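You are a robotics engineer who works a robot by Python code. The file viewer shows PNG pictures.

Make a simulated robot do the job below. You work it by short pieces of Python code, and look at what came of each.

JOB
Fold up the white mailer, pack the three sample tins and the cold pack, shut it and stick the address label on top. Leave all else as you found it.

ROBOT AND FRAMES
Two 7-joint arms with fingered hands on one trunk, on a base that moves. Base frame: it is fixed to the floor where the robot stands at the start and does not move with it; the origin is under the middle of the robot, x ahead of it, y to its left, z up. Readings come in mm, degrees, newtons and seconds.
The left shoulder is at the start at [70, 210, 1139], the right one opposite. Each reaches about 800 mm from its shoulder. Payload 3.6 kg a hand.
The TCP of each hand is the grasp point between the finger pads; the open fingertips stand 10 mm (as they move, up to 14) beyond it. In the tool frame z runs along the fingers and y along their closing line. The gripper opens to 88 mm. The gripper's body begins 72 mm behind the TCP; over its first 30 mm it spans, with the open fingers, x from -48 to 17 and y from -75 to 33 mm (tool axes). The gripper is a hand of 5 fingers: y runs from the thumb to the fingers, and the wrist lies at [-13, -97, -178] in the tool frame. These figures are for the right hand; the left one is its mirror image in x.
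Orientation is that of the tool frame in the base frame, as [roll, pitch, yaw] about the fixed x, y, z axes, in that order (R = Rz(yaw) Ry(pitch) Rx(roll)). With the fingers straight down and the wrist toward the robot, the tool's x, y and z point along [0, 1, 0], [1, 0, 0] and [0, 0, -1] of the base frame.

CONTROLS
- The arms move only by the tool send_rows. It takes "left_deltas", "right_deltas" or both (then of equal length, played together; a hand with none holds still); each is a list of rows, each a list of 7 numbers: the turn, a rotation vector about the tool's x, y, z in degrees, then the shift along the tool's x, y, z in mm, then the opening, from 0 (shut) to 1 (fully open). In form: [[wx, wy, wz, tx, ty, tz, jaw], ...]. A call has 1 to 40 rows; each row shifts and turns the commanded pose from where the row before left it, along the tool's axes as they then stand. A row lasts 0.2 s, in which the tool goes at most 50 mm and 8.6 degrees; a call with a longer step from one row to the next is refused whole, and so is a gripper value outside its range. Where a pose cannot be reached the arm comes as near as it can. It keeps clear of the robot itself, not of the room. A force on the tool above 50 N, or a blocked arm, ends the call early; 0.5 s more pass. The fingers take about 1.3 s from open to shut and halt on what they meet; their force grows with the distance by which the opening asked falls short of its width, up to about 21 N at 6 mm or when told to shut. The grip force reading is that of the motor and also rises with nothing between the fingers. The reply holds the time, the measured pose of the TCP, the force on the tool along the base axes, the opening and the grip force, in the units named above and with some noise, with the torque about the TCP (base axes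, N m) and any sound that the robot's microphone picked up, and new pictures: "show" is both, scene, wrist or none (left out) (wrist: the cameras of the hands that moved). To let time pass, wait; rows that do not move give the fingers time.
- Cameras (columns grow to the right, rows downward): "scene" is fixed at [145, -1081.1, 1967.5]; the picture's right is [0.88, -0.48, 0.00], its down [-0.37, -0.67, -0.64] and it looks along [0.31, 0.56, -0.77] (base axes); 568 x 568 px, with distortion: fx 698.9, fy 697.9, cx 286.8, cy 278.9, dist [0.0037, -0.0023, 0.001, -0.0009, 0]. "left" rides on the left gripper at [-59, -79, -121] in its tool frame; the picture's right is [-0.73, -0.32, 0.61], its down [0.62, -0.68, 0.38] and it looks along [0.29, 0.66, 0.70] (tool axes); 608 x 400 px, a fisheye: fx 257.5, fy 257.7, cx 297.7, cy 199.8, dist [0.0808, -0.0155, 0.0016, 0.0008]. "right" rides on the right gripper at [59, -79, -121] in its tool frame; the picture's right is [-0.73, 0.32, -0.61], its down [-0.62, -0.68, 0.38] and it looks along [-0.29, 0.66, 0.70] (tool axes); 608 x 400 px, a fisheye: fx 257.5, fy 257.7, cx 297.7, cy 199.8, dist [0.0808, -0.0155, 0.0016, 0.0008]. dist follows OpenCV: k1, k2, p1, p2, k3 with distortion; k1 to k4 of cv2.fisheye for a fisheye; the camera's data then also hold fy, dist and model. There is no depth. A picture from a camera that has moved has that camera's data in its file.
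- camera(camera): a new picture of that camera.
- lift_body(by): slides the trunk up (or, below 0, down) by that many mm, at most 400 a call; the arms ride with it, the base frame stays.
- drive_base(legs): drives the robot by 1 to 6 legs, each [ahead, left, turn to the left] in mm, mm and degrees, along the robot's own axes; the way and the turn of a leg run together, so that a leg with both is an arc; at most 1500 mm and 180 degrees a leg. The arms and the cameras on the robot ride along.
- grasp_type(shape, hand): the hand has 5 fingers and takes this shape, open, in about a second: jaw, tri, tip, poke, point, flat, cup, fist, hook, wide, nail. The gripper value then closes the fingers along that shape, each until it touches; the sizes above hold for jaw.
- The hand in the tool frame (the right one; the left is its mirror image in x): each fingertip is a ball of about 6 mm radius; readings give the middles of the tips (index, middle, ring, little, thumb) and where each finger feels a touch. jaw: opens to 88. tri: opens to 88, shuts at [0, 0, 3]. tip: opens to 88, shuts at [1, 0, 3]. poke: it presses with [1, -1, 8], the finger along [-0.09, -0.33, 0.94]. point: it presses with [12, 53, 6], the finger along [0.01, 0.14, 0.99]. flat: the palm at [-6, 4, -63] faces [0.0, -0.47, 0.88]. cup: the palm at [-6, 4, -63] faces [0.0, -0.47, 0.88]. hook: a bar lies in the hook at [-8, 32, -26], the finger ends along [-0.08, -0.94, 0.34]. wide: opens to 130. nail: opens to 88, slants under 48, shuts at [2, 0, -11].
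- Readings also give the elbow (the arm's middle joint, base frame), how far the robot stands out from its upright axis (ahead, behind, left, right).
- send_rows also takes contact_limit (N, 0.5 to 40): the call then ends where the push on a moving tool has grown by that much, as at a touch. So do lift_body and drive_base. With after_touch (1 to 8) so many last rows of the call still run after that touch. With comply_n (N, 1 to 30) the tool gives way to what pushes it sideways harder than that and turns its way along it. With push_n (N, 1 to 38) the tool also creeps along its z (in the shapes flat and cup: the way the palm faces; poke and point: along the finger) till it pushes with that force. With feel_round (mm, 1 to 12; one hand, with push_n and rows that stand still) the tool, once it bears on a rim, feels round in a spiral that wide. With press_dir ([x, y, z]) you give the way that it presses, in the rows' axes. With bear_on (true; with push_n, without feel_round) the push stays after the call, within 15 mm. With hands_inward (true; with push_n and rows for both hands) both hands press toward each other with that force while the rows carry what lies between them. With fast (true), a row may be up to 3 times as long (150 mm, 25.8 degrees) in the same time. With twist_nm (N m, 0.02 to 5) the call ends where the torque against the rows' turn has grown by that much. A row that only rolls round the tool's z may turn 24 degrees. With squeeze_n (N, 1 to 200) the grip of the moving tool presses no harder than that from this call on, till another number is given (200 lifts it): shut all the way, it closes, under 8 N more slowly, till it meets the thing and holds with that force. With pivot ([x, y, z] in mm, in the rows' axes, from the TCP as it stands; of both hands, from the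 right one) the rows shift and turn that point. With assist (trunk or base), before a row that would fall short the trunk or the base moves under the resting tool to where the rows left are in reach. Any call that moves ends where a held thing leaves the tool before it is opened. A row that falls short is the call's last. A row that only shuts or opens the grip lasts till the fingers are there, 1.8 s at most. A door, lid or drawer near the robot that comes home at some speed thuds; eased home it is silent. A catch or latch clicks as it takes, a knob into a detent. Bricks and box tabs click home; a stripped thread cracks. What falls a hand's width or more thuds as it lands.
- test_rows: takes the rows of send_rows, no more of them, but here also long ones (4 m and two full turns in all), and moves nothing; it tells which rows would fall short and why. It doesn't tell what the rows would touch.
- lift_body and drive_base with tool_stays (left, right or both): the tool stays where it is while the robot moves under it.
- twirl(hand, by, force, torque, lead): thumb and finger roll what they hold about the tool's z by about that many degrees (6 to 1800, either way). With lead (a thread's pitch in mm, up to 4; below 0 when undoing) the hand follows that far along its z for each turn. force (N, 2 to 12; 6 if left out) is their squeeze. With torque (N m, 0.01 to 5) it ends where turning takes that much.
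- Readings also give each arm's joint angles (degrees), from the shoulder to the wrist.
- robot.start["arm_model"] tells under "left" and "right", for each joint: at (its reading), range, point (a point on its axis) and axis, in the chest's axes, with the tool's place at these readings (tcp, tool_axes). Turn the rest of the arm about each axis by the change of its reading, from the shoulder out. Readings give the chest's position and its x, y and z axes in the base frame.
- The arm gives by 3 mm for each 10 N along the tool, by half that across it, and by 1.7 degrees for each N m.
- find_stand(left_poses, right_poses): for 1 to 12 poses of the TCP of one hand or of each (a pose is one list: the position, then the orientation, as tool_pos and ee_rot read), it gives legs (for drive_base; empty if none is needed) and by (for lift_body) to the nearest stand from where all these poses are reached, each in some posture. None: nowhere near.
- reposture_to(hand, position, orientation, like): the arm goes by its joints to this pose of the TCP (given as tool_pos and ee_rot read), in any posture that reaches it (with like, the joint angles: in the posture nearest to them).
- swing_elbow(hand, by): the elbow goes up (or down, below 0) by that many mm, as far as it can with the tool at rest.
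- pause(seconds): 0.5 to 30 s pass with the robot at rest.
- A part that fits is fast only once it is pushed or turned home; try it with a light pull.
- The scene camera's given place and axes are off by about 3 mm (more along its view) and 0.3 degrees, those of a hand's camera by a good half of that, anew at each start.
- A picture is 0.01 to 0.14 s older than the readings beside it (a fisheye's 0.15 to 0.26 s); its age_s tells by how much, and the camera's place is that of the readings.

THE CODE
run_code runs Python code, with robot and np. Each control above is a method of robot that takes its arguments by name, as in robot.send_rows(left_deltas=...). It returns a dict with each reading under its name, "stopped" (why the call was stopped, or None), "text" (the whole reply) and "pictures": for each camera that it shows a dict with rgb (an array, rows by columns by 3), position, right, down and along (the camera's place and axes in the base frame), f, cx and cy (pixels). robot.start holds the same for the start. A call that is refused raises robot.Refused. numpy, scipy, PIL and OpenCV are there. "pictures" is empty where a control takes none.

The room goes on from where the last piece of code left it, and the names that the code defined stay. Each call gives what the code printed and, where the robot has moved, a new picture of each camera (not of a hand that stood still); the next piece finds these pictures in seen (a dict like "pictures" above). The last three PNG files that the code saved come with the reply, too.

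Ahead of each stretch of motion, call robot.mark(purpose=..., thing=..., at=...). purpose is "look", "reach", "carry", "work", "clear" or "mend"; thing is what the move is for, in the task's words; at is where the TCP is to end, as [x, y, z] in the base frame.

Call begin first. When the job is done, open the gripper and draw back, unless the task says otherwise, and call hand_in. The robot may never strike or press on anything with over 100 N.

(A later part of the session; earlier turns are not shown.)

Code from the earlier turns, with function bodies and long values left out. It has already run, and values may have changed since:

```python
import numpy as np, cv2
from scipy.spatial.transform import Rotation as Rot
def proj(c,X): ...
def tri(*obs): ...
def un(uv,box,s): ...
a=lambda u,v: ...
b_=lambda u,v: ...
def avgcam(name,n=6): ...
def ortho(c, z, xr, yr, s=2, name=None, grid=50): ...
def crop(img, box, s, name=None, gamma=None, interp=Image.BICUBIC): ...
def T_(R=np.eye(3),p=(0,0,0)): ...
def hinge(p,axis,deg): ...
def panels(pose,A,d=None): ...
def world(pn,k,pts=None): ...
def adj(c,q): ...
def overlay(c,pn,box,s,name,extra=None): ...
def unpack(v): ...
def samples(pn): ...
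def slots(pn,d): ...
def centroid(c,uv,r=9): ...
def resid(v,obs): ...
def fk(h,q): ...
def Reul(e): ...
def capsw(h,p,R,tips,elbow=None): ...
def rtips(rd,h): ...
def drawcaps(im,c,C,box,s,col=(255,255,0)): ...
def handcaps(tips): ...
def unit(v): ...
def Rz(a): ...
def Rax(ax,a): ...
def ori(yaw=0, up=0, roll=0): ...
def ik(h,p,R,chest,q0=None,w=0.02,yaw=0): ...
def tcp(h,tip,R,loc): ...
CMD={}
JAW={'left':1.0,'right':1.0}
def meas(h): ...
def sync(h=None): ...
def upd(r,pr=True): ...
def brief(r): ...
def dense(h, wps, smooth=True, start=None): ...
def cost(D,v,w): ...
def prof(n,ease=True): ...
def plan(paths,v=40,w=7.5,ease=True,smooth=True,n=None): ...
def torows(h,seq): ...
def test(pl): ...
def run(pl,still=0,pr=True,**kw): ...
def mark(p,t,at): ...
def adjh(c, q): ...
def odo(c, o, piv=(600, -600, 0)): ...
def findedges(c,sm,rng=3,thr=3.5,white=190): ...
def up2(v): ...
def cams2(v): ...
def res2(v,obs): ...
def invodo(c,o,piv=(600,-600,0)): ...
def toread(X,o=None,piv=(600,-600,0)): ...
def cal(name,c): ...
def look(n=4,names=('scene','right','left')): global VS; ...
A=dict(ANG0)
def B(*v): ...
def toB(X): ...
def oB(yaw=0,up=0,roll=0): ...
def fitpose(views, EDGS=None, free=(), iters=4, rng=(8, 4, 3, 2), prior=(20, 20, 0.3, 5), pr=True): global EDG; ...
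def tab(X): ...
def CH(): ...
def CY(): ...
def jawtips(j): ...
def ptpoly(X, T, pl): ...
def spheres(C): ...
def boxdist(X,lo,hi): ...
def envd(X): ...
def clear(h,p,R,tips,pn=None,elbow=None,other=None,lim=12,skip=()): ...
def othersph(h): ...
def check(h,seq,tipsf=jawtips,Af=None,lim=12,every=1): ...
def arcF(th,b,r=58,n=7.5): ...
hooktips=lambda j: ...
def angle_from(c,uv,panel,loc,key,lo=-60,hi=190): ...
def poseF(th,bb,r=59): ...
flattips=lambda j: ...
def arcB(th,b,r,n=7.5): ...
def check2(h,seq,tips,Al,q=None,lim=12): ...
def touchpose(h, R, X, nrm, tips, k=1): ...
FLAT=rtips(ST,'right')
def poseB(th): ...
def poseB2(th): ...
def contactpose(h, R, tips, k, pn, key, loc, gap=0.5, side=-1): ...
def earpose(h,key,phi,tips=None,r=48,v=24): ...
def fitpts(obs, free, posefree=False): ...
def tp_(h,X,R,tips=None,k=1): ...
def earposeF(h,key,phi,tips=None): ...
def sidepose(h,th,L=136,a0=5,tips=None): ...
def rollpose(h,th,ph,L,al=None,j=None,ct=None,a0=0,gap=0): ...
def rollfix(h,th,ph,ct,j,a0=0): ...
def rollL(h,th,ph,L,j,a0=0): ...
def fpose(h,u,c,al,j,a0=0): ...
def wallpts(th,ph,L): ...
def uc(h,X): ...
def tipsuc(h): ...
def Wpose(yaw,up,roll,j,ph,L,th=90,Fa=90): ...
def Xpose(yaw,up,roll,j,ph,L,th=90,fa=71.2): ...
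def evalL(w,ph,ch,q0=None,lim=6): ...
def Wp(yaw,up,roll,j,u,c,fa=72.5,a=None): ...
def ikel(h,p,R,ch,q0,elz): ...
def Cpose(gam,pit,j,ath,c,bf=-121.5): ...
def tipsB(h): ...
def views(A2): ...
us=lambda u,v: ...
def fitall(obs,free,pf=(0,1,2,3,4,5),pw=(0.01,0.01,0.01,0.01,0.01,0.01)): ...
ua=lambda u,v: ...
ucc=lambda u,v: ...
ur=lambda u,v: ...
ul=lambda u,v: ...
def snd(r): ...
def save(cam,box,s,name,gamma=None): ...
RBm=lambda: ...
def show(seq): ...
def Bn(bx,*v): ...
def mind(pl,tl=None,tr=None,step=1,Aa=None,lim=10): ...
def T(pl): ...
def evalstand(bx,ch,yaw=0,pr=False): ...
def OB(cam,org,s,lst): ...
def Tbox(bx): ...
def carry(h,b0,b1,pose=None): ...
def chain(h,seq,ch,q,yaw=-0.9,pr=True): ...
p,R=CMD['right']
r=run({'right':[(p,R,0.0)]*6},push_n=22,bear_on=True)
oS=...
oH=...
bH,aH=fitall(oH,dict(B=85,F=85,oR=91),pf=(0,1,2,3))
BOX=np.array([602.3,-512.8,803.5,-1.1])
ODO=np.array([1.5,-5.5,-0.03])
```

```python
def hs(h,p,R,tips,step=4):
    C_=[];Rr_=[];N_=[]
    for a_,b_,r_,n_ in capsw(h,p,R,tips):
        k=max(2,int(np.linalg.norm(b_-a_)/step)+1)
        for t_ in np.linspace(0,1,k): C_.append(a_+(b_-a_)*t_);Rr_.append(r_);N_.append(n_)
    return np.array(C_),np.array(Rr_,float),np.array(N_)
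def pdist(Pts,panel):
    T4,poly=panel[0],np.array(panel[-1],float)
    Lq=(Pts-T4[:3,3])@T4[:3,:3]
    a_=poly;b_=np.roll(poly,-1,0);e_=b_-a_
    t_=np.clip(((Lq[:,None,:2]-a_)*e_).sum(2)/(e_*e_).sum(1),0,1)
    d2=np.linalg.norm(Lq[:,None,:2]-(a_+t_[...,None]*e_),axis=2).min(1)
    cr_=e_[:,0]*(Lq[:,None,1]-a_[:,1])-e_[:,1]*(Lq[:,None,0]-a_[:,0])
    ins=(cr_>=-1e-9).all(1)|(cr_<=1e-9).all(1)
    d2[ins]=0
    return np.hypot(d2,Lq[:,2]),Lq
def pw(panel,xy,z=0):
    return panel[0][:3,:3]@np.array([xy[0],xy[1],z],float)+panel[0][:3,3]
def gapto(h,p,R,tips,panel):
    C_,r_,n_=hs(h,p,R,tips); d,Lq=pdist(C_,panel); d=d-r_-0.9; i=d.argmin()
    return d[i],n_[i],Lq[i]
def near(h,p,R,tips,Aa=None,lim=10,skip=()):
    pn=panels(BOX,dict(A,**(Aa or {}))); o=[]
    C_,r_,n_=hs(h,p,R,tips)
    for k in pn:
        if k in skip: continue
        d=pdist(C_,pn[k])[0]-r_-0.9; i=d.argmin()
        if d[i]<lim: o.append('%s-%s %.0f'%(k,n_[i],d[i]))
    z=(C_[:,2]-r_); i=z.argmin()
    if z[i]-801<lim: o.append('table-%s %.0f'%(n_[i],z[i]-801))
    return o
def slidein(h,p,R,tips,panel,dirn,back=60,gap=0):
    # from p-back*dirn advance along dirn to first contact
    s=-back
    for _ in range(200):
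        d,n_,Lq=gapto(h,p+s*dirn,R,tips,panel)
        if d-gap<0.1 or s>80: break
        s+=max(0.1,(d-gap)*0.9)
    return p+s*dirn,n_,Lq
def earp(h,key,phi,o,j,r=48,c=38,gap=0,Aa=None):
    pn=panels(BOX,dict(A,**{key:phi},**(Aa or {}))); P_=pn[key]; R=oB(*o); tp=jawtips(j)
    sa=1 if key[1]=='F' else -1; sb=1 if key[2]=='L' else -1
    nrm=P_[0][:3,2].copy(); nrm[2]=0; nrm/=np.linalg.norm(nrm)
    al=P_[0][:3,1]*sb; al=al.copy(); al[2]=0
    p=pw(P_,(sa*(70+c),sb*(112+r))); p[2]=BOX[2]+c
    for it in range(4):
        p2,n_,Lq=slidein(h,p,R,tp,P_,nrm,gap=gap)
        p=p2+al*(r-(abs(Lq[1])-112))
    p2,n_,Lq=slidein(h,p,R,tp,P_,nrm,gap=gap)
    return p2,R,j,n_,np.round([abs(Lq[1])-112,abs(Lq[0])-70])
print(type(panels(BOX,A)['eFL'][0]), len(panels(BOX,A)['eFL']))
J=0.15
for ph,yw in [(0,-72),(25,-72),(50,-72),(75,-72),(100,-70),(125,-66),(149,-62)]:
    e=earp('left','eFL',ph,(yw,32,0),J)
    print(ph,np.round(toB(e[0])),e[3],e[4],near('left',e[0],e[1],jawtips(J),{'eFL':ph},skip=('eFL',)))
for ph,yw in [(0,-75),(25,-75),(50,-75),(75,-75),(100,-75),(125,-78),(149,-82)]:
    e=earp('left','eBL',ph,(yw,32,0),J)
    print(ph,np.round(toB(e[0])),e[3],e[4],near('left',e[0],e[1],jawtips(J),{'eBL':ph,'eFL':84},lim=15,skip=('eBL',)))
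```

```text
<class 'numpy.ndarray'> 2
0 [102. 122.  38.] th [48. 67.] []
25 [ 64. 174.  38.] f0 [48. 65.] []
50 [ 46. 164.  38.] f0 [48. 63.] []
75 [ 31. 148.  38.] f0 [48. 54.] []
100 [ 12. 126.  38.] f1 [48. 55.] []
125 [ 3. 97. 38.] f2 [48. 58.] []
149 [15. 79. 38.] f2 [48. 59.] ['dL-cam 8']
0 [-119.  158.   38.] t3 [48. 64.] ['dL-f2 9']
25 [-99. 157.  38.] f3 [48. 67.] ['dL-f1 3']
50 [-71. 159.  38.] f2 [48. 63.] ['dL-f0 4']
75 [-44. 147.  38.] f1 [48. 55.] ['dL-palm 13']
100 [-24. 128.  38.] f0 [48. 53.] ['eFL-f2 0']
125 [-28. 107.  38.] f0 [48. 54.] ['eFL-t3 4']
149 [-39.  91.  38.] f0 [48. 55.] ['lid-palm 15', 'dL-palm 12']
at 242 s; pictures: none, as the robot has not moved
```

```python
BOX=np.array([602.3,-512.8,803.5,-1.1]); A.update(B=85,F=85,lid=-1,oR=90)
ODO=np.array([1.5,-5.5,-0.03])
J=0.12
sF=[];sB=[]
for ph,yw in [(12,-74),(30,-74),(50,-74),(75,-74),(100,-74),(125,-72),(150,-70)]:
    e=earp('left','eFL',ph,(yw,34,0),J,r=50,c=27); sF.append(e)
    print(ph,np.round(toB(e[0])),e[3],e[4],near('left',e[0],e[1],jawtips(J),{'eFL':ph},lim=15,skip=('eFL',)))
for ph,yw in [(0,-76),(25,-76),(50,-76),(75,-76),(100,-76),(125,-78),(150,-82)]:
    e=earp('left','eBL',ph,(yw,34,0),J,r=50,c=27); sB.append(e)
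    print(ph,np.round(toB(e[0])),e[3],e[4],near('left',e[0],e[1],jawtips(J),{'eBL':ph,'eFL':84},lim=15,skip=('eBL',)))
print(toB(CMD['left'][0]))
for v in [(104,168,60),(103,166,29),(96,166,27)]:
    print(v,near('left',B(*v),oB(-74,34,0),jawtips(J),lim=20), clear('left',B(*v),oB(-74,34,0),jawtips(J),panels(BOX,A),lim=25))
```

```text
12 [ 77. 174.  27.] f0 [50. 67.] ['oL-t4 10', 'sL-t4 12', 'iL-t4 15', 'table-t4 13']
30 [ 62. 171.  27.] f0 [50. 66.] ['oL-t4 10', 'sL-t4 11', 'iL-t4 15', 'table-t4 13']
50 [ 47. 162.  27.] f0 [50. 65.] ['oL-t4 10', 'table-t4 13']
75 [ 30. 147.  27.] f0 [50. 42.] ['oL-t4 10', 'table-t4 13']
100 [ 10. 125.  27.] f1 [50. 43.] ['oL-t4 10', 'table-t4 13']
125 [ 2. 97. 27.] f2 [50. 46.] ['base-t4 10', 'oL-t4 12', 'table-t4 13']
150 [ 6. 67. 27.] f3 [50. 54.] ['base-t4 10', 'eBL-cam 14', 'table-t4 13']
0 [-120.  159.   27.] f3 [50. 63.] ['table-t4 13']
25 [-98. 159.  27.] f3 [50. 56.] ['dL-f1 12', 'table-t4 13']
50 [-67. 159.  27.] f2 [50. 47.] ['oL-t4 10', 'dL-f0 14', 'table-t4 13']
75 [-40. 147.  27.] f1 [50. 44.] ['oL-t4 10', 'table-t4 13']
100 [-21. 126.  27.] f0 [50. 42.] ['eFL-f2 -3', 'oL-t4 10', 'table-t4 13']
125 [-25. 104.  27.] f0 [50. 42.] ['base-t4 10', 'eFL-f3 5', 'oL-t4 10', 'table-t4 13']
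150 [-38.  87.  27.] f0 [50. 43.] ['base-t4 10', 'lid-palm 14', 'dL-palm 12', 'table-t4 13']
[ 84.6 171.  116.3]
(104, 168, 60) ['eFL-t4 18'] ['eFL-t4 18']
(103, 166, 29) ['eFL-f0 14', 'table-t4 15'] ['table-t4 14', 'rack-t3 23', 'eFL-f0 14']
(96, 166, 27) ['eFL-f0 7', 'table-t4 13'] ['table-t4 12', 'eFL-f0 7', 'oL-t4 22']
at 242 s; pictures: none, as the robot has not moved
```

```python
J=0.12
sF=[earp('left','eFL',ph,(yw,34,ro),J,r=50,c=26) for ph,yw,ro in [(10,-76,-8),(30,-76,-8),(50,-75,-6),(75,-74,-3),(100,-74,0),(125,-72,0),(151,-70,0)]]
sB=[earp('left','eBL',ph,(yw,34,ro),J,r=49,c=25) for ph,yw,ro in [(0,-76,6),(25,-76,5),(50,-76,3),(75,-76,0),(100,-76,0),(125,-78,0),(151,-82,0)]]
for e in sF+sB: print(np.round(toB(e[0])),e[3],e[4])
def cat(h,*segs):
    # chain eased segments: each (waypoints, v, w)
    keep=CMD[h],JAW[h]; rows=[]
    for wp,v,w in segs:
        pl_=plan({h:[e[:3] for e in wp]},v=v,w=w)[h]; rows+=pl_
        CMD[h]=(pl_[-1][0],pl_[-1][1]); JAW[h]=pl_[-1][2]
    CMD[h],JAW[h]=keep
    return {h:rows}
sync('left')
ap=[(B(99,170,75),oB(-72,30,-6),J),(B(100,169,38),oB(-76,34,-8),J),(B(92,169,27),oB(-76,34,-8),J)]
back=[(B(-4,100,27),oB(-72,34,0),J),(B(-14,150,28),oB(-74,34,0),J),(B(-48,200,29),oB(-76,34,2),J),(B(-100,208,28),oB(-76,34,5),J),(B(-130,186,26),oB(-76,34,6),J),(sB[0][0]+RBm()@np.array([-9,0,0]),sB[0][1],J)]
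pl=cat('left',(ap+sF,22,6),(back,34,6))
print(len(pl['left']),T(pl))
for i,e in enumerate(pl['left']):
    print(i,np.round(toB(e[0])),near('left',e[0],e[1],jawtips(J),{'eFL':84 if i>14 else 0},lim=9))
```

```text
[ 75. 173.  26.] f0 [50. 63.]
[ 57. 173.  26.] f0 [50. 44.]
[ 42. 164.  26.] f0 [50. 43.]
[ 29. 147.  26.] f0 [50. 41.]
[ 10. 125.  26.] f1 [50. 42.]
[ 2. 97. 26.] f2 [50. 45.]
[ 7. 66. 26.] f3 [50. 53.]
[-117.  158.   25.] f3 [49. 59.]
[-96. 157.  25.] f3 [49. 56.]
[-67. 158.  25.] f2 [49. 46.]
[-41. 146.  25.] f1 [49. 42.]
[-21. 126.  25.] f0 [49. 40.]
[-26. 105.  25.] f0 [49. 40.]
[-39.  87.  25.] f0 [49. 42.]
test 26 rows: every row is in reach
left fingertips at the last pose, as now bent (base frame): [[479.0, -365.0, 832.0], [492.0, -361.0, 834.0], [505.0, -355.0, 837.0], [516.0, -348.0, 848.0], [479.0, -342.0, 819.0]]
26 True
0 [ 85. 171. 112.] []
1 [ 89. 171. 105.] []
2 [ 94. 170.  94.] []
3 [ 98. 170.  84.] []
4 [ 99. 170.  71.] []
5 [100. 169.  50.] []
6 [ 96. 169.  30.] []
7 [ 77. 173.  26.] ['eFL-f0 -7']
8 [ 56. 173.  26.] ['eFL-f1 -4', 'oL-t4 9']
9 [ 39. 161.  26.] ['eFL-f3 -5', 'oL-t4 9']
10 [ 27. 144.  26.] ['eFL-f3 2', 'oL-t4 9']
11 [ 13. 129.  26.] ['oL-t4 9']
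12 [  4. 110.  26.] ['oL-t4 9']
13 [ 2. 89. 26.] ['base-t4 9']
14 [ 5. 73. 26.] ['base-t4 9']
15 [ 7. 66. 26.] ['base-t4 9', 'eFL-palm 4']
16 [ 3. 77. 26.] ['eFL-palm 6']
17 [ -4. 101.  27.] ['eFL-f3 0']
18 [-10. 133.  28.] ['eFL-f1 -1']
19 [-20. 164.  28.] []
20 [-37. 192.  29.] []
21 [-67. 205.  29.] ['eBL-f0 6']
22 [-99. 208.  28.] []
23 [-127.  193.   26.] []
24 [-129.  169.   25.] []
25 [-126.  158.   25.] []
at 242 s; pictures: scene
```

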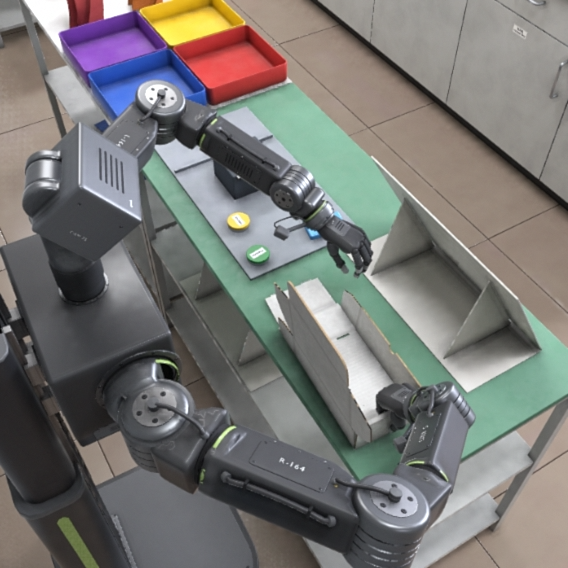

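```python
J=0.15
fix=lambda L_:[(e[0],e[1],J) for e in L_]
pl=cat('left',(fix(ap+sF),20,6))
mark('work','front left ear of the white mailer',sF[-1][0])
r=run(pl); print(snd(r))
def views2(Aa,sbox=(240,250,470,480)):
    pn=panels(BOX,dict(A,**Aa))
    overlay(VS['scene'],pn,sbox,5,'a.png'); overlay(VS['right'],pn,(0,0,608,400),2,'b.png'); overlay(VS['left'],pn,(0,0,608,400),2,'c.png')
look(2); views2({'eFL':150})
```

```text
t 246.3 stopped: None ['left_touch: [-, -, -, [39.7, 19.3, -8.5], -]', 'right_still pressing with: 22', 'right_touch: [[4.4, 1.0, 2.7], [-8.1, 1.0, 3.4], [-22.4, -0.9, -0.5], [-35.1, -1.6, -9.9], [-0.1, -8.2, 2.1]]', "left joints allow a turn about the tool's z of: [190.0, -40.0]"]
  l [611.6, -445.2, 829.7] [146.1, -0.4, 19.1] F [-1.2, 0.0, 0.5] T [-0.02, -0.01, -0.01] op 13.8 0.1 q [ 65.  38. -99. 102. 122.  -0. -58.]
  r [599.1, -620.5, 828.9] [180.0, -0.1, -175.3] F [-1.1, -2.8, 20.8] T [-0.08, -0.05, 0.05] op 2.2 21.1 q [  91.   58. -117.   96.  -51.   50.  100.]
   err left [0.9 1.4 0.2] 0.5 deg
[]
None
at 246 s; pictures: scene, left, a.png, b.png, c.png
```

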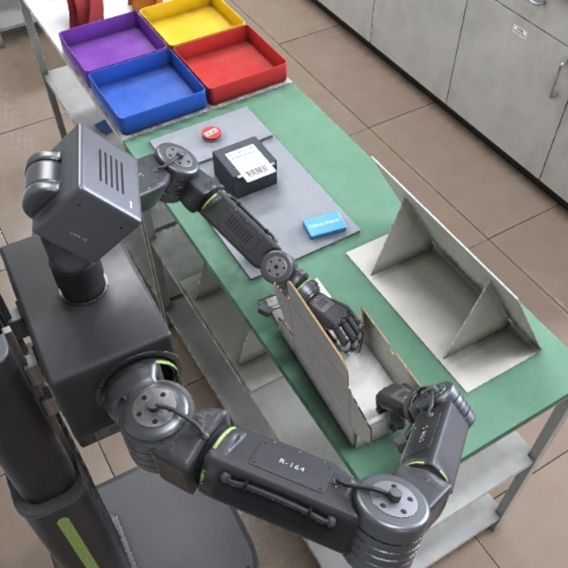

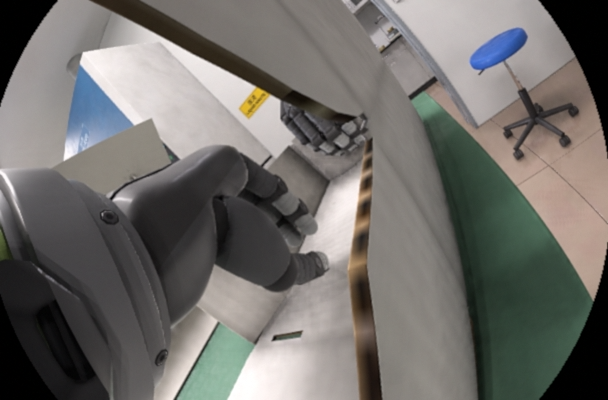

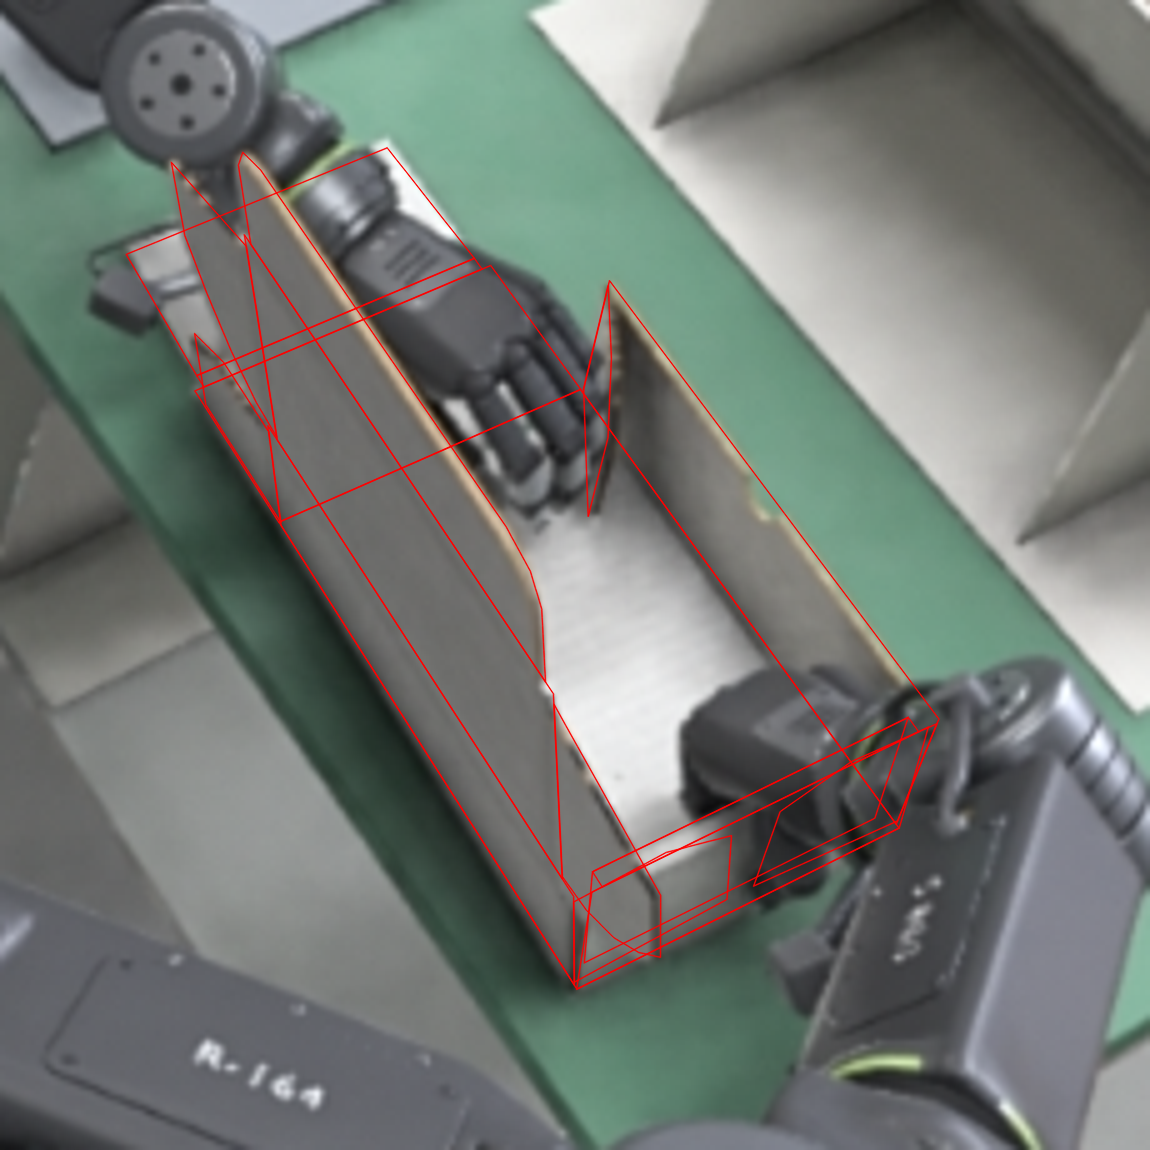

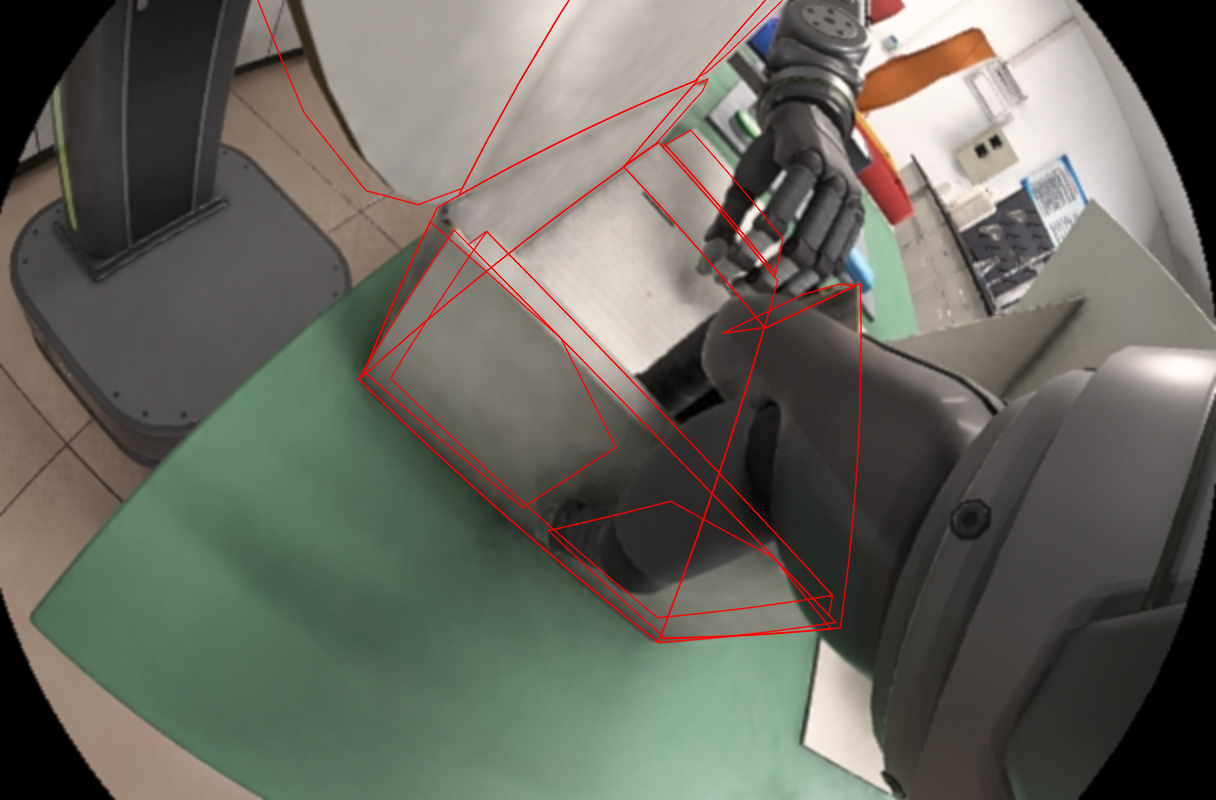

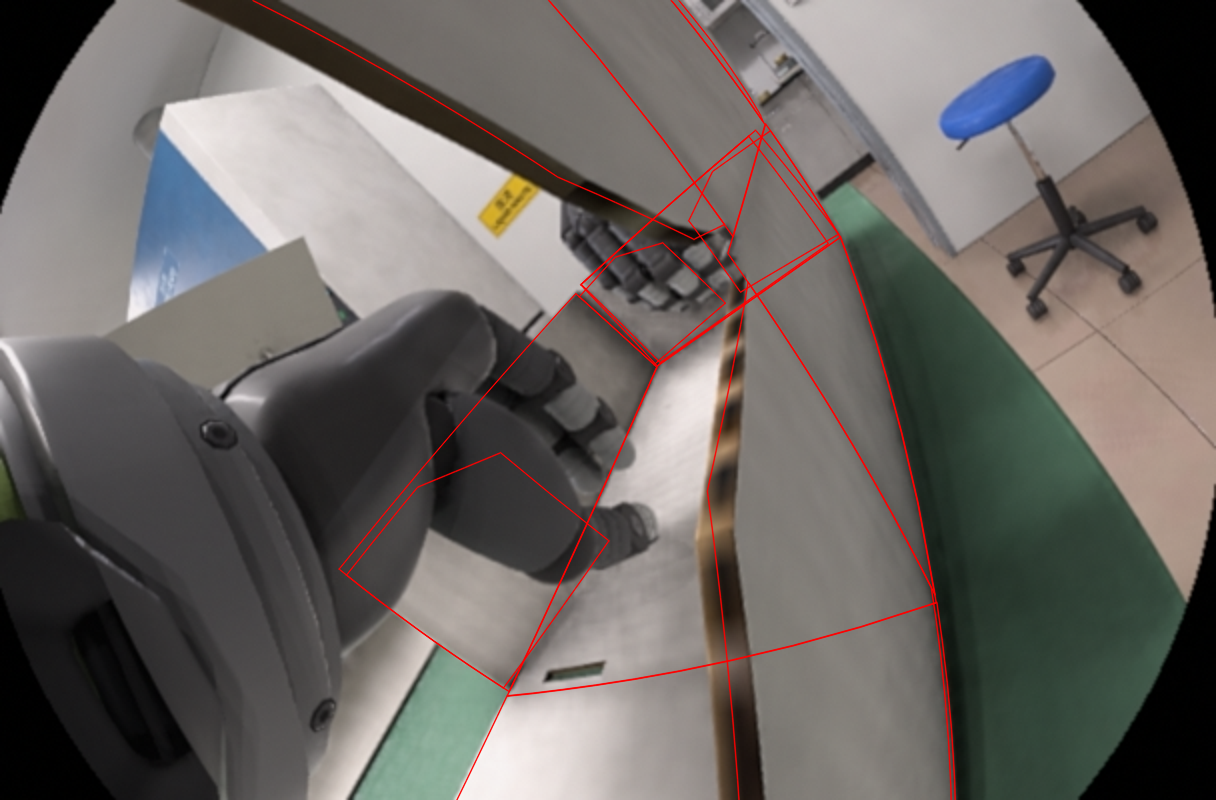

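```python
A.update(eFL=85)
back=[(B(-4,100,27),oB(-72,34,0),J),(B(-13,150,28),oB(-74,34,0),J),(B(-44,202,29),oB(-76,34,2),J),(B(-100,212,28),oB(-76,34,5),J),(B(-133,188,26),oB(-76,34,6),J),(B(-127,162,25),oB(-76,34,6),J)]
pl=cat('left',(fix(back),30,6),(fix(sB[1:]),20,6))
print(len(pl['left']))
if T(pl):
    mark('work','back left ear of the white mailer',sB[-1][0])
    r=run(pl); print(snd(r))
    look(2); views2({'eBL':150})
```

```text
21
test 21 rows: every row is in reach
left fingertips at the last pose, as now bent (base frame): [[563.0, -436.0, 832.0], [577.0, -435.0, 832.0], [591.0, -432.0, 835.0], [602.0, -426.0, 845.0], [565.0, -414.0, 819.0]]
t 250.9 stopped: None ['left_touch: [[-12.6, 22.1, -6.0], -, -, -, -]', 'right_still pressing with: 22', 'right_touch: [[4.5, 2.2, 3.2], [-8.5, 1.0, 2.8], [-22.1, -1.0, -0.9], [-35.0, -2.2, -10.6], [-0.3, -7.9, 2.1]]', "left joints allow a turn about the tool's z of: [170.0, -60.0]"]
  l [567.9, -425.7, 827.6] [145.9, 0.1, 6.9] F [0.6, 0.5, -0.3] T [-0.01, 0.0, 0.0] op 14.3 0.1 q [ 55.  43. -87. 104. 129. -18. -75.]
  r [599.3, -619.8, 828.5] [180.0, -0.1, -175.3] F [-0.1, -1.9, 22.3] T [-0.06, -0.02, 0.05] op 2.3 21.1 q [  91.   58. -117.   95.  -51.   50.  100.]
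   err left [ 2.8 -0.9 -0.9] 0.1 deg
[]
None
at 251 s; pictures: scene, left, a.png, b.png, c.png
```

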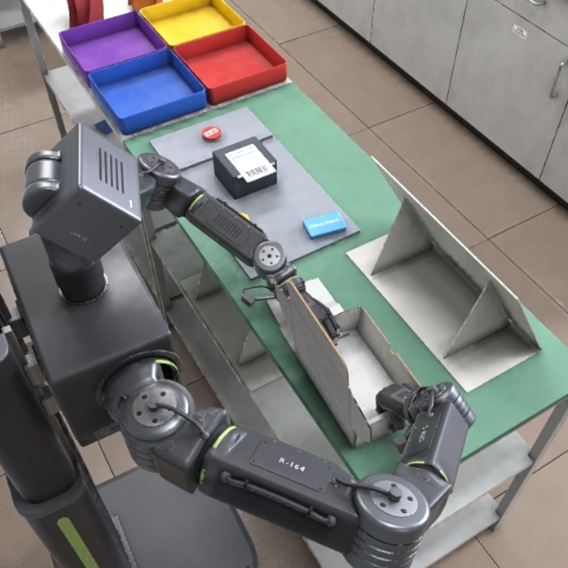

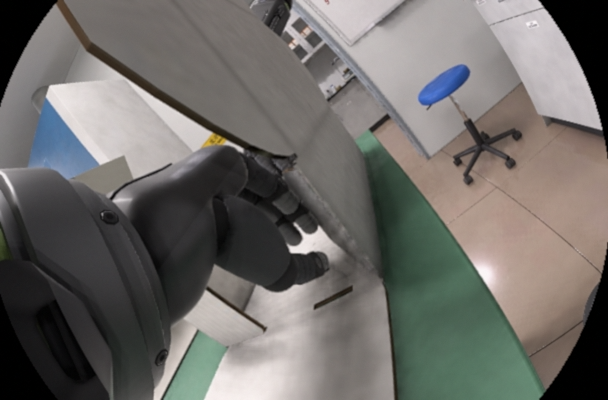

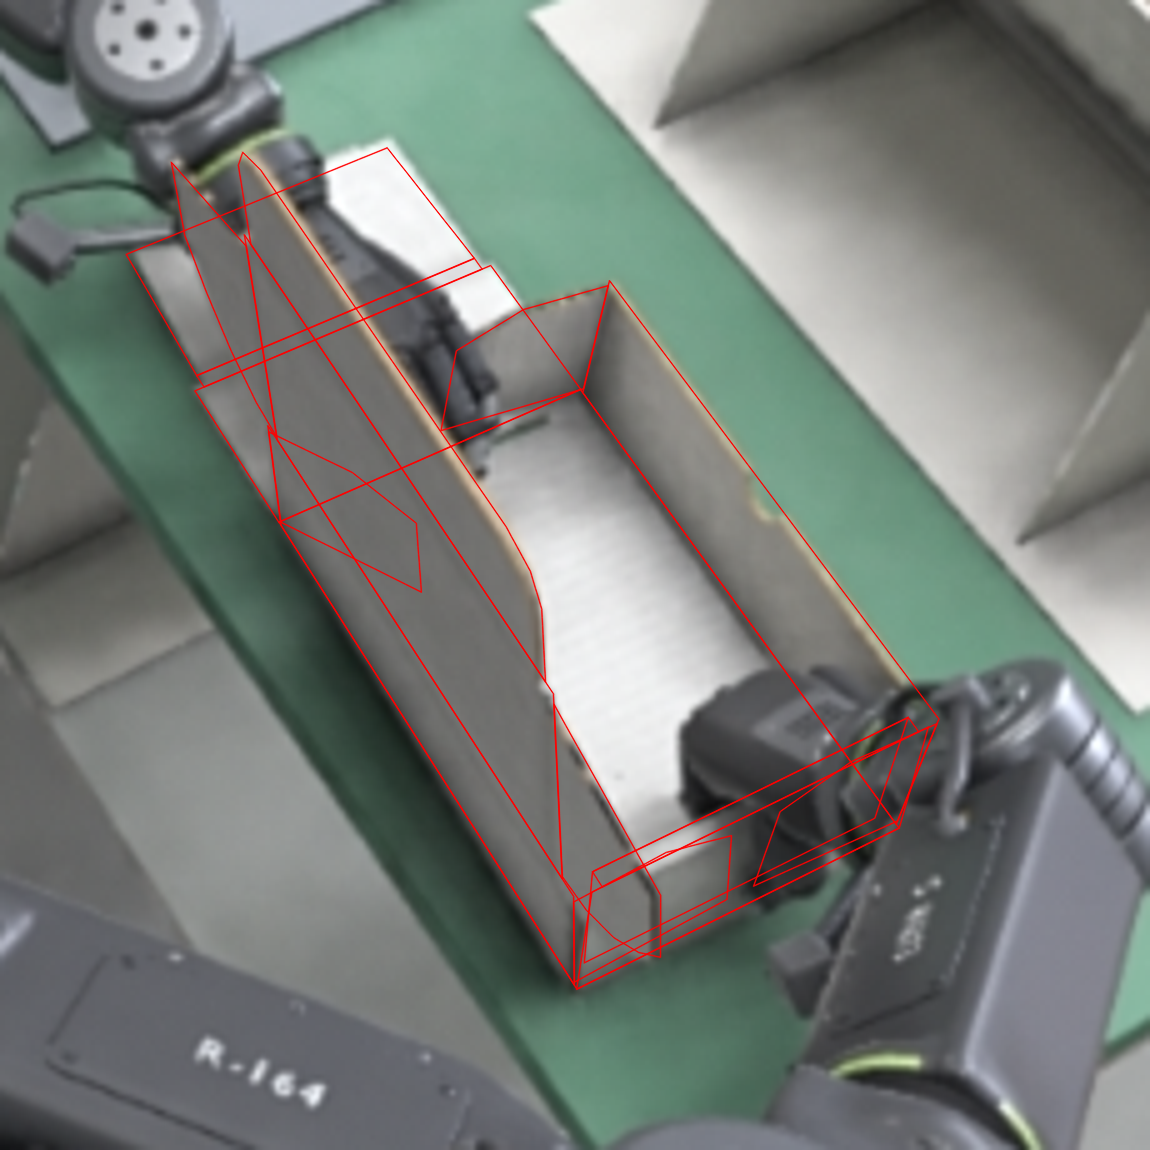

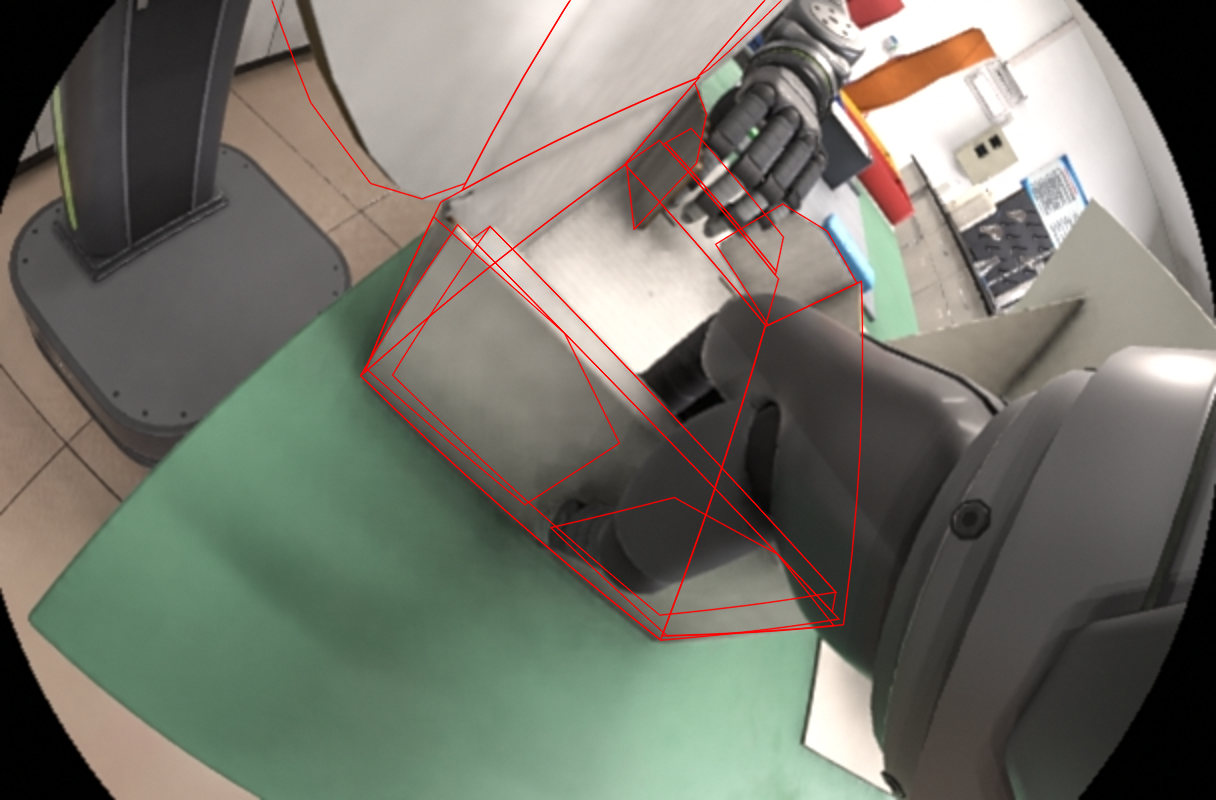

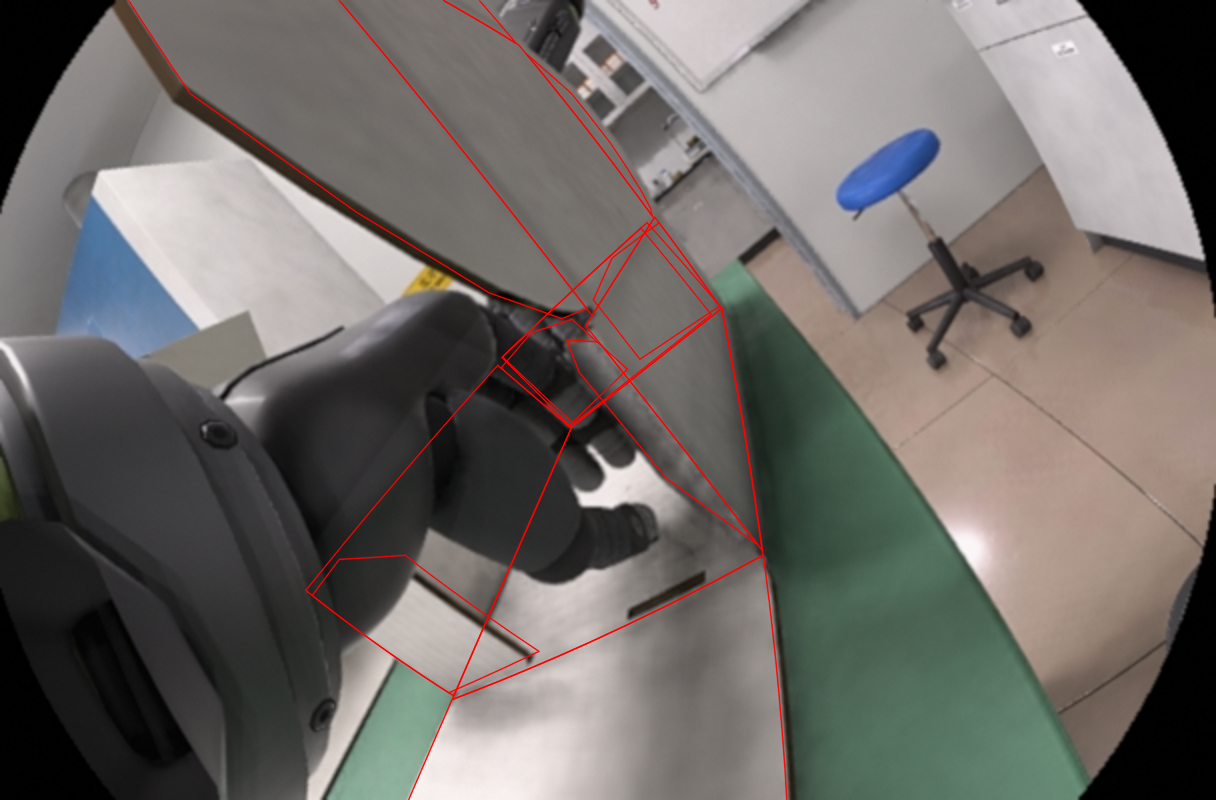

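```python
A.update(eFL=84,eBL=84)
sync('left')
print(toB(CMD['left'][0]))
out=[(B(-40,106,26),oB(-83,34,0),J),(B(-41,135,29),oB(-84,33,0),J),(B(-30,190,45),oB(-86,27,0),J),(B(-6,290,78),oB(-88,14,0),J)]
pl=cat('left',(out,34,6))
for i,e in enumerate(pl['left']):
    print(i,np.round(toB(e[0])),near('left',e[0],e[1],jawtips(J),lim=10,skip=('eBL','base','oL')))
print(near('left',out[-1][0],out[-1][1],FLAT,lim=40))
if T(pl):
    mark('reach','left side wall of the white mailer',out[-1][0])
    r=run(pl)
    r=robot.grasp_type(shape='flat',hand='left'); upd(r); JAW['left']=1.0
    print(r['left_fingertips'])
    look(2); views2({})
```

```text
[-36.1  86.4  24.1]
0 [-39.  97.  25.] []
1 [-41. 119.  27.] ['eFL-f3 7']
2 [-40. 148.  32.] []
3 [-33. 176.  40.] []
4 [-27. 204.  49.] []
5 [-21. 232.  58.] []
6 [-14. 260.  67.] []
7 [ -9. 280.  75.] []
8 [ -6. 290.  78.] []
[]
test 9 rows: every row is in reach
left fingertips at the last pose, as now bent (base frame): [[595.0, -234.0, 883.0], [609.0, -234.0, 883.0], [623.0, -233.0, 885.0], [635.0, -231.0, 897.0], [600.0, -209.0, 877.0]]
t 253.5 stopped: None ['right_still pressing with: 22', 'right_touch: [[3.1, 2.3, 2.8], [-8.2, 0.5, 3.8], [-22.2, -1.0, -1.1], [-35.1, -2.5, -10.0], [-0.8, -8.1, 2.2]]', "left joints allow a turn about the tool's z of: [110.0, -30.0]"]
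  l [597.7, -221.1, 882.0] [166.2, -0.1, 0.9] F [0.2, -0.4, -0.6] T [-0.02, -0.03, 0.01] op 14.2 0.1 q [ 70.  64. -85. 102. 127. -52. -71.]
  r [599.2, -619.7, 828.4] [180.0, -0.1, -175.3] F [-0.2, -2.2, 21.4] T [-0.08, -0.06, 0.0] op 2.3 21.7 q [  91.   57. -117.   95.  -51.   50.  100.]
   err left [-4.2  1.6  0.5] 0.2 deg
t 254.4 stopped: None ['right_still pressing with: 22', 'right_touch: [[3.6, 1.6, 3.5], [-7.5, 1.2, 3.5], [-22.6, -1.1, -1.1], [-35.0, -2.3, -8.9], [0.4, -8.4, 2.1]]']
  l [597.7, -221.4, 881.9] [166.2, -0.1, 0.9] F [-0.5, -0.3, 0.2] T [0.0, 0.05, 0.0] op 80.7 0.0 q [ 70.  64. -85. 102. 127. -52. -71.]
  r [599.2, -619.7, 828.4] [180.0, -0.1, -175.3] F [-0.5, -2.4, 20.9] T [-0.06, -0.01, 0.06] op 2.3 20.9 q [  91.   57. -117.   95.  -51.   50.  100.]
[[-10.5, 79.4, -18.8], [9.3, 86.6, -11.8], [26.8, 80.1, -16.8], [46.6, 58.5, -23.5], [-37.8, 45.4, -38.6]]
at 254 s; pictures: scene, left, a.png, b.png, c.png
```

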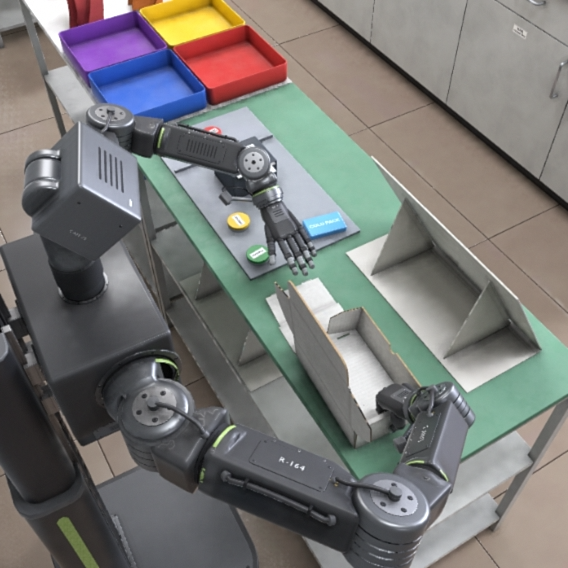

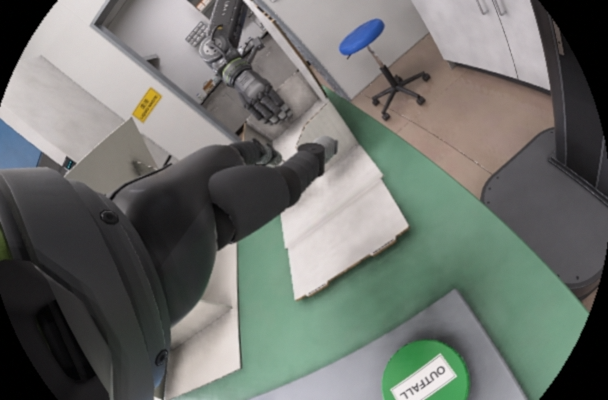

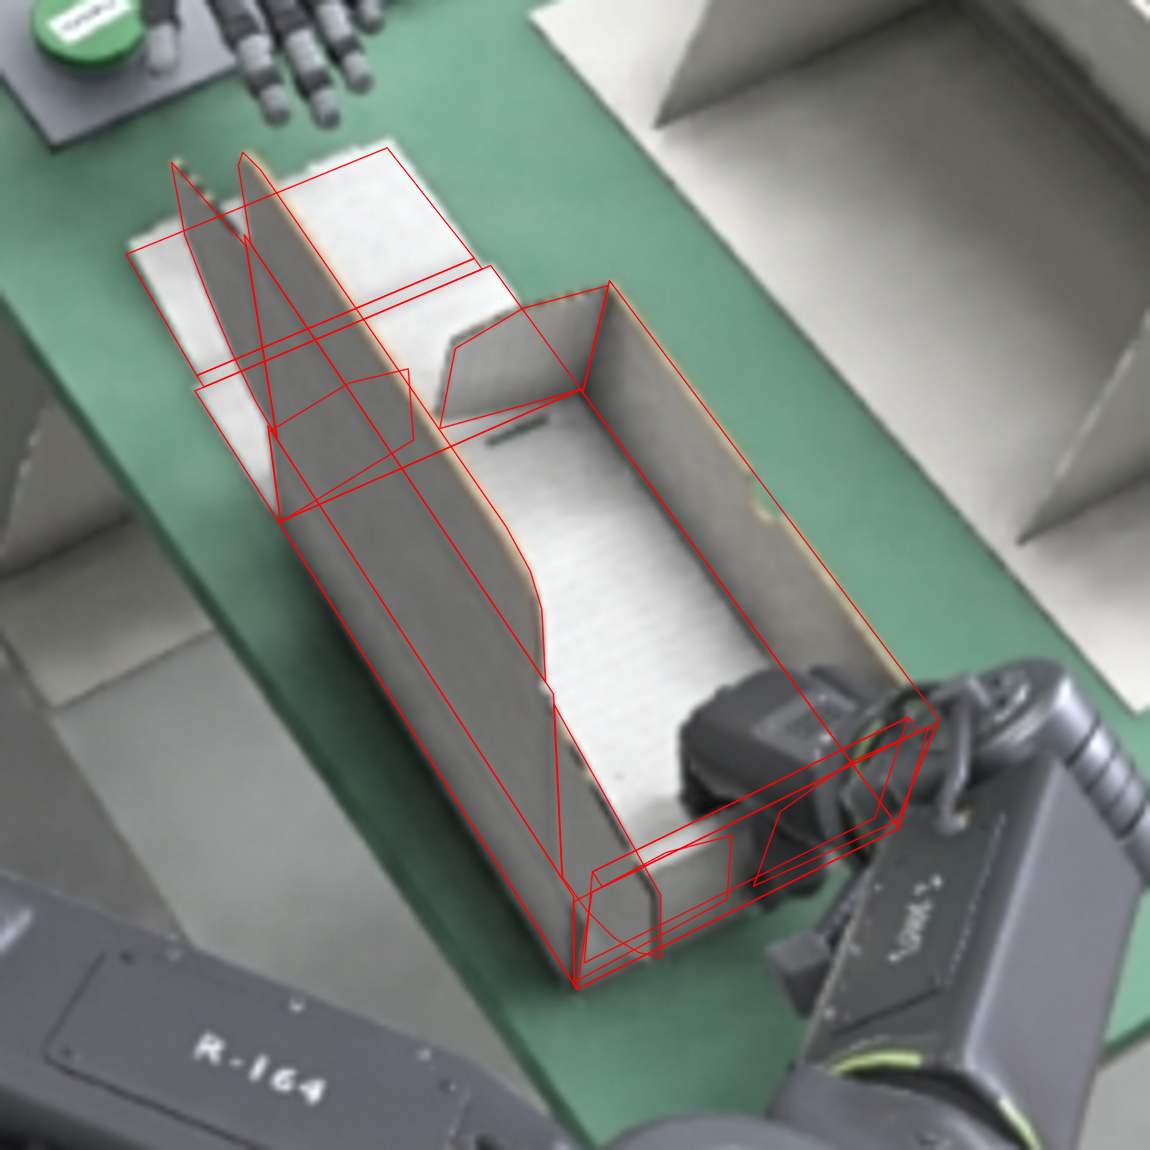

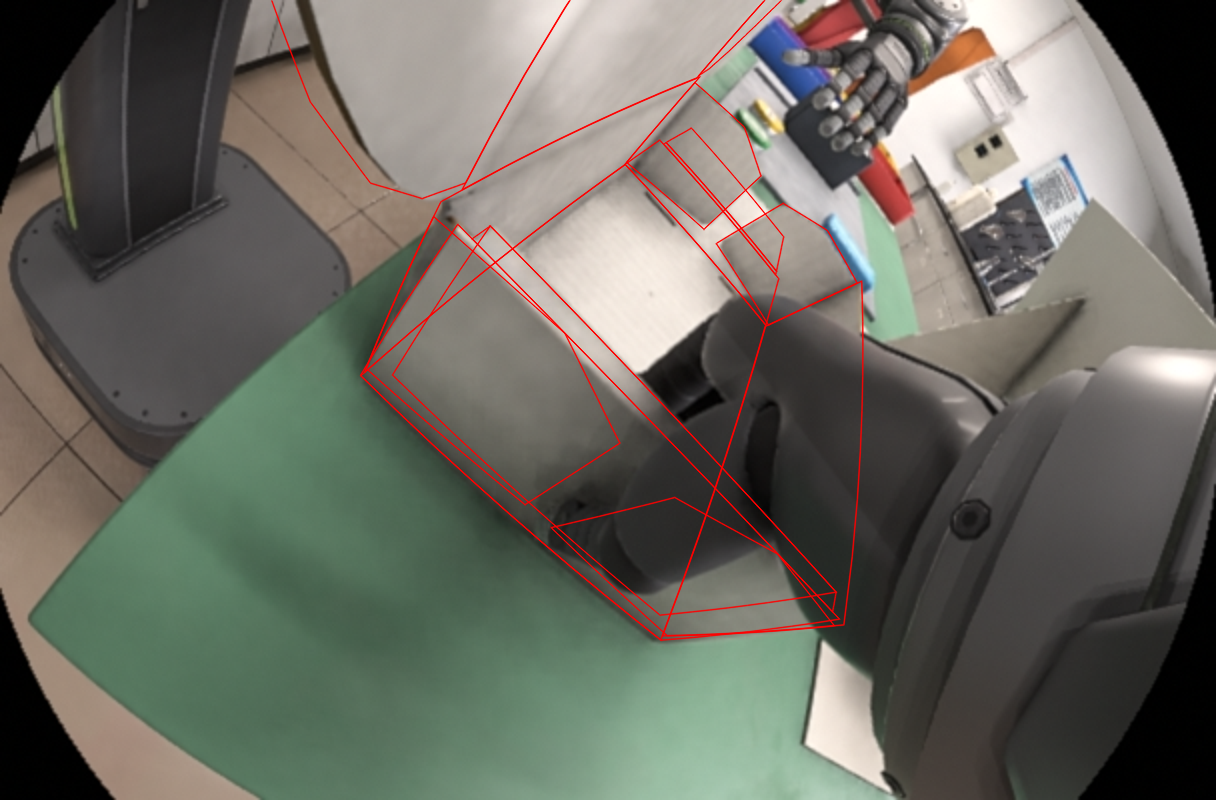

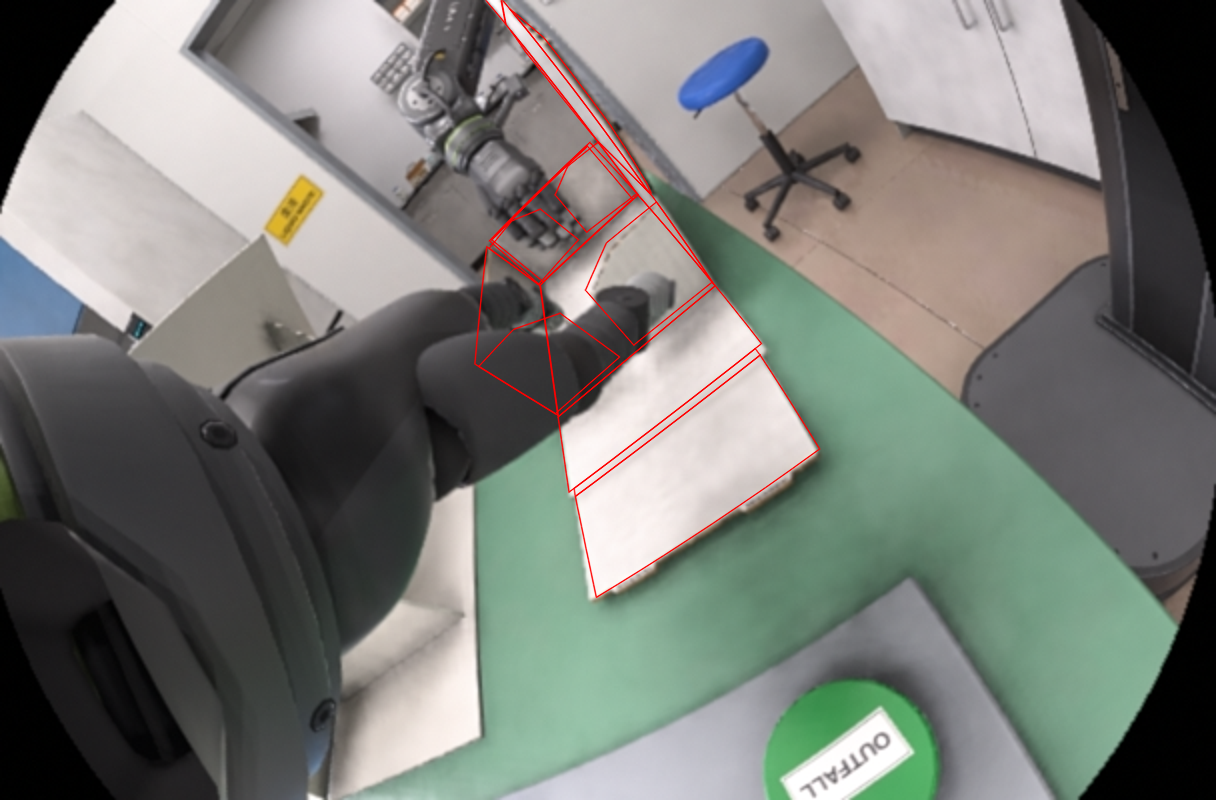

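```python
LG1=VS['left']; SG1=VS['scene']
sync('right')
pR0,RR0=CMD['right']
def rotabout(p,R,piv,axis,deg):
    M=Rot.from_rotvec(np.radians(deg)*np.array(axis,float)/np.linalg.norm(axis)).as_matrix()
    return piv+M@(p-piv),M@R
PIV=B(0,-114.5,-2); AXA=RBm()[:,0]
rows=[rotabout(pR0,RR0,PIV,AXA,d)+(0.0,) for d in (1,3,5,6.5,7)]
print(np.round(rows[-1][0]-pR0,1))
pl={'right':rows}
if T(pl):
    mark('work','white mailer',rows[-1][0])
    r=run(pl,push_n=20,bear_on=True)
    look(3)
    piv_=BOX.copy()
    def tilted(deg):
        c_,Rm=rotabout(BOX[:3],RBm(),PIV,AXA,deg)
        return np.r_[c_,BOX[3],deg,0]
    for dg,nm in ((6,'a.png'),):
        pn=panels(tilted(dg),A)
        overlay(VS['left'],pn,(200,60,500,360),4,'a.png'); overlay(VS['scene'],pn,(240,250,470,480),5,'b.png'); overlay(VS['right'],pn,(0,0,608,400),2,'c.png')
```

```text
[-0.1 -3.3  0.7]
test 5 rows: every row is in reach
right fingertips at the last pose, as now bent (base frame): [[595.0, -618.0, 817.0], [607.0, -618.0, 817.0], [622.0, -617.0, 822.0], [634.0, -620.0, 830.0], [599.0, -634.0, 817.0]]
t 256.0 stopped: None ['right_still pressing with: 20', 'right_touch: [[4.0, 2.8, 3.9], [-8.2, 2.0, 3.2], [-22.5, 1.1, -1.6], [-35.5, -0.6, -9.4], [0.4, -6.8, 2.0]]', "right joints allow a turn about the tool's z of: [40.0, -290.0]"]
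  l [597.7, -220.7, 881.7] [166.1, -0.1, 0.9] F [-0.7, 0.7, -0.2] T [0.01, 0.0, 0.0] op 0.0 0.0 q [ 70.  64. -85. 102. 127. -52. -71.]
  r [600.2, -622.0, 828.8] [173.2, 0.8, -175.2] F [-1.0, 3.1, 20.7] T [-0.1, 0.02, 0.12] op 2.3 21.0 q [  86.   60. -112.   92.  -43.   52.   90.]
at 256 s; pictures: scene, right, left, a.png, b.png, c.png
```

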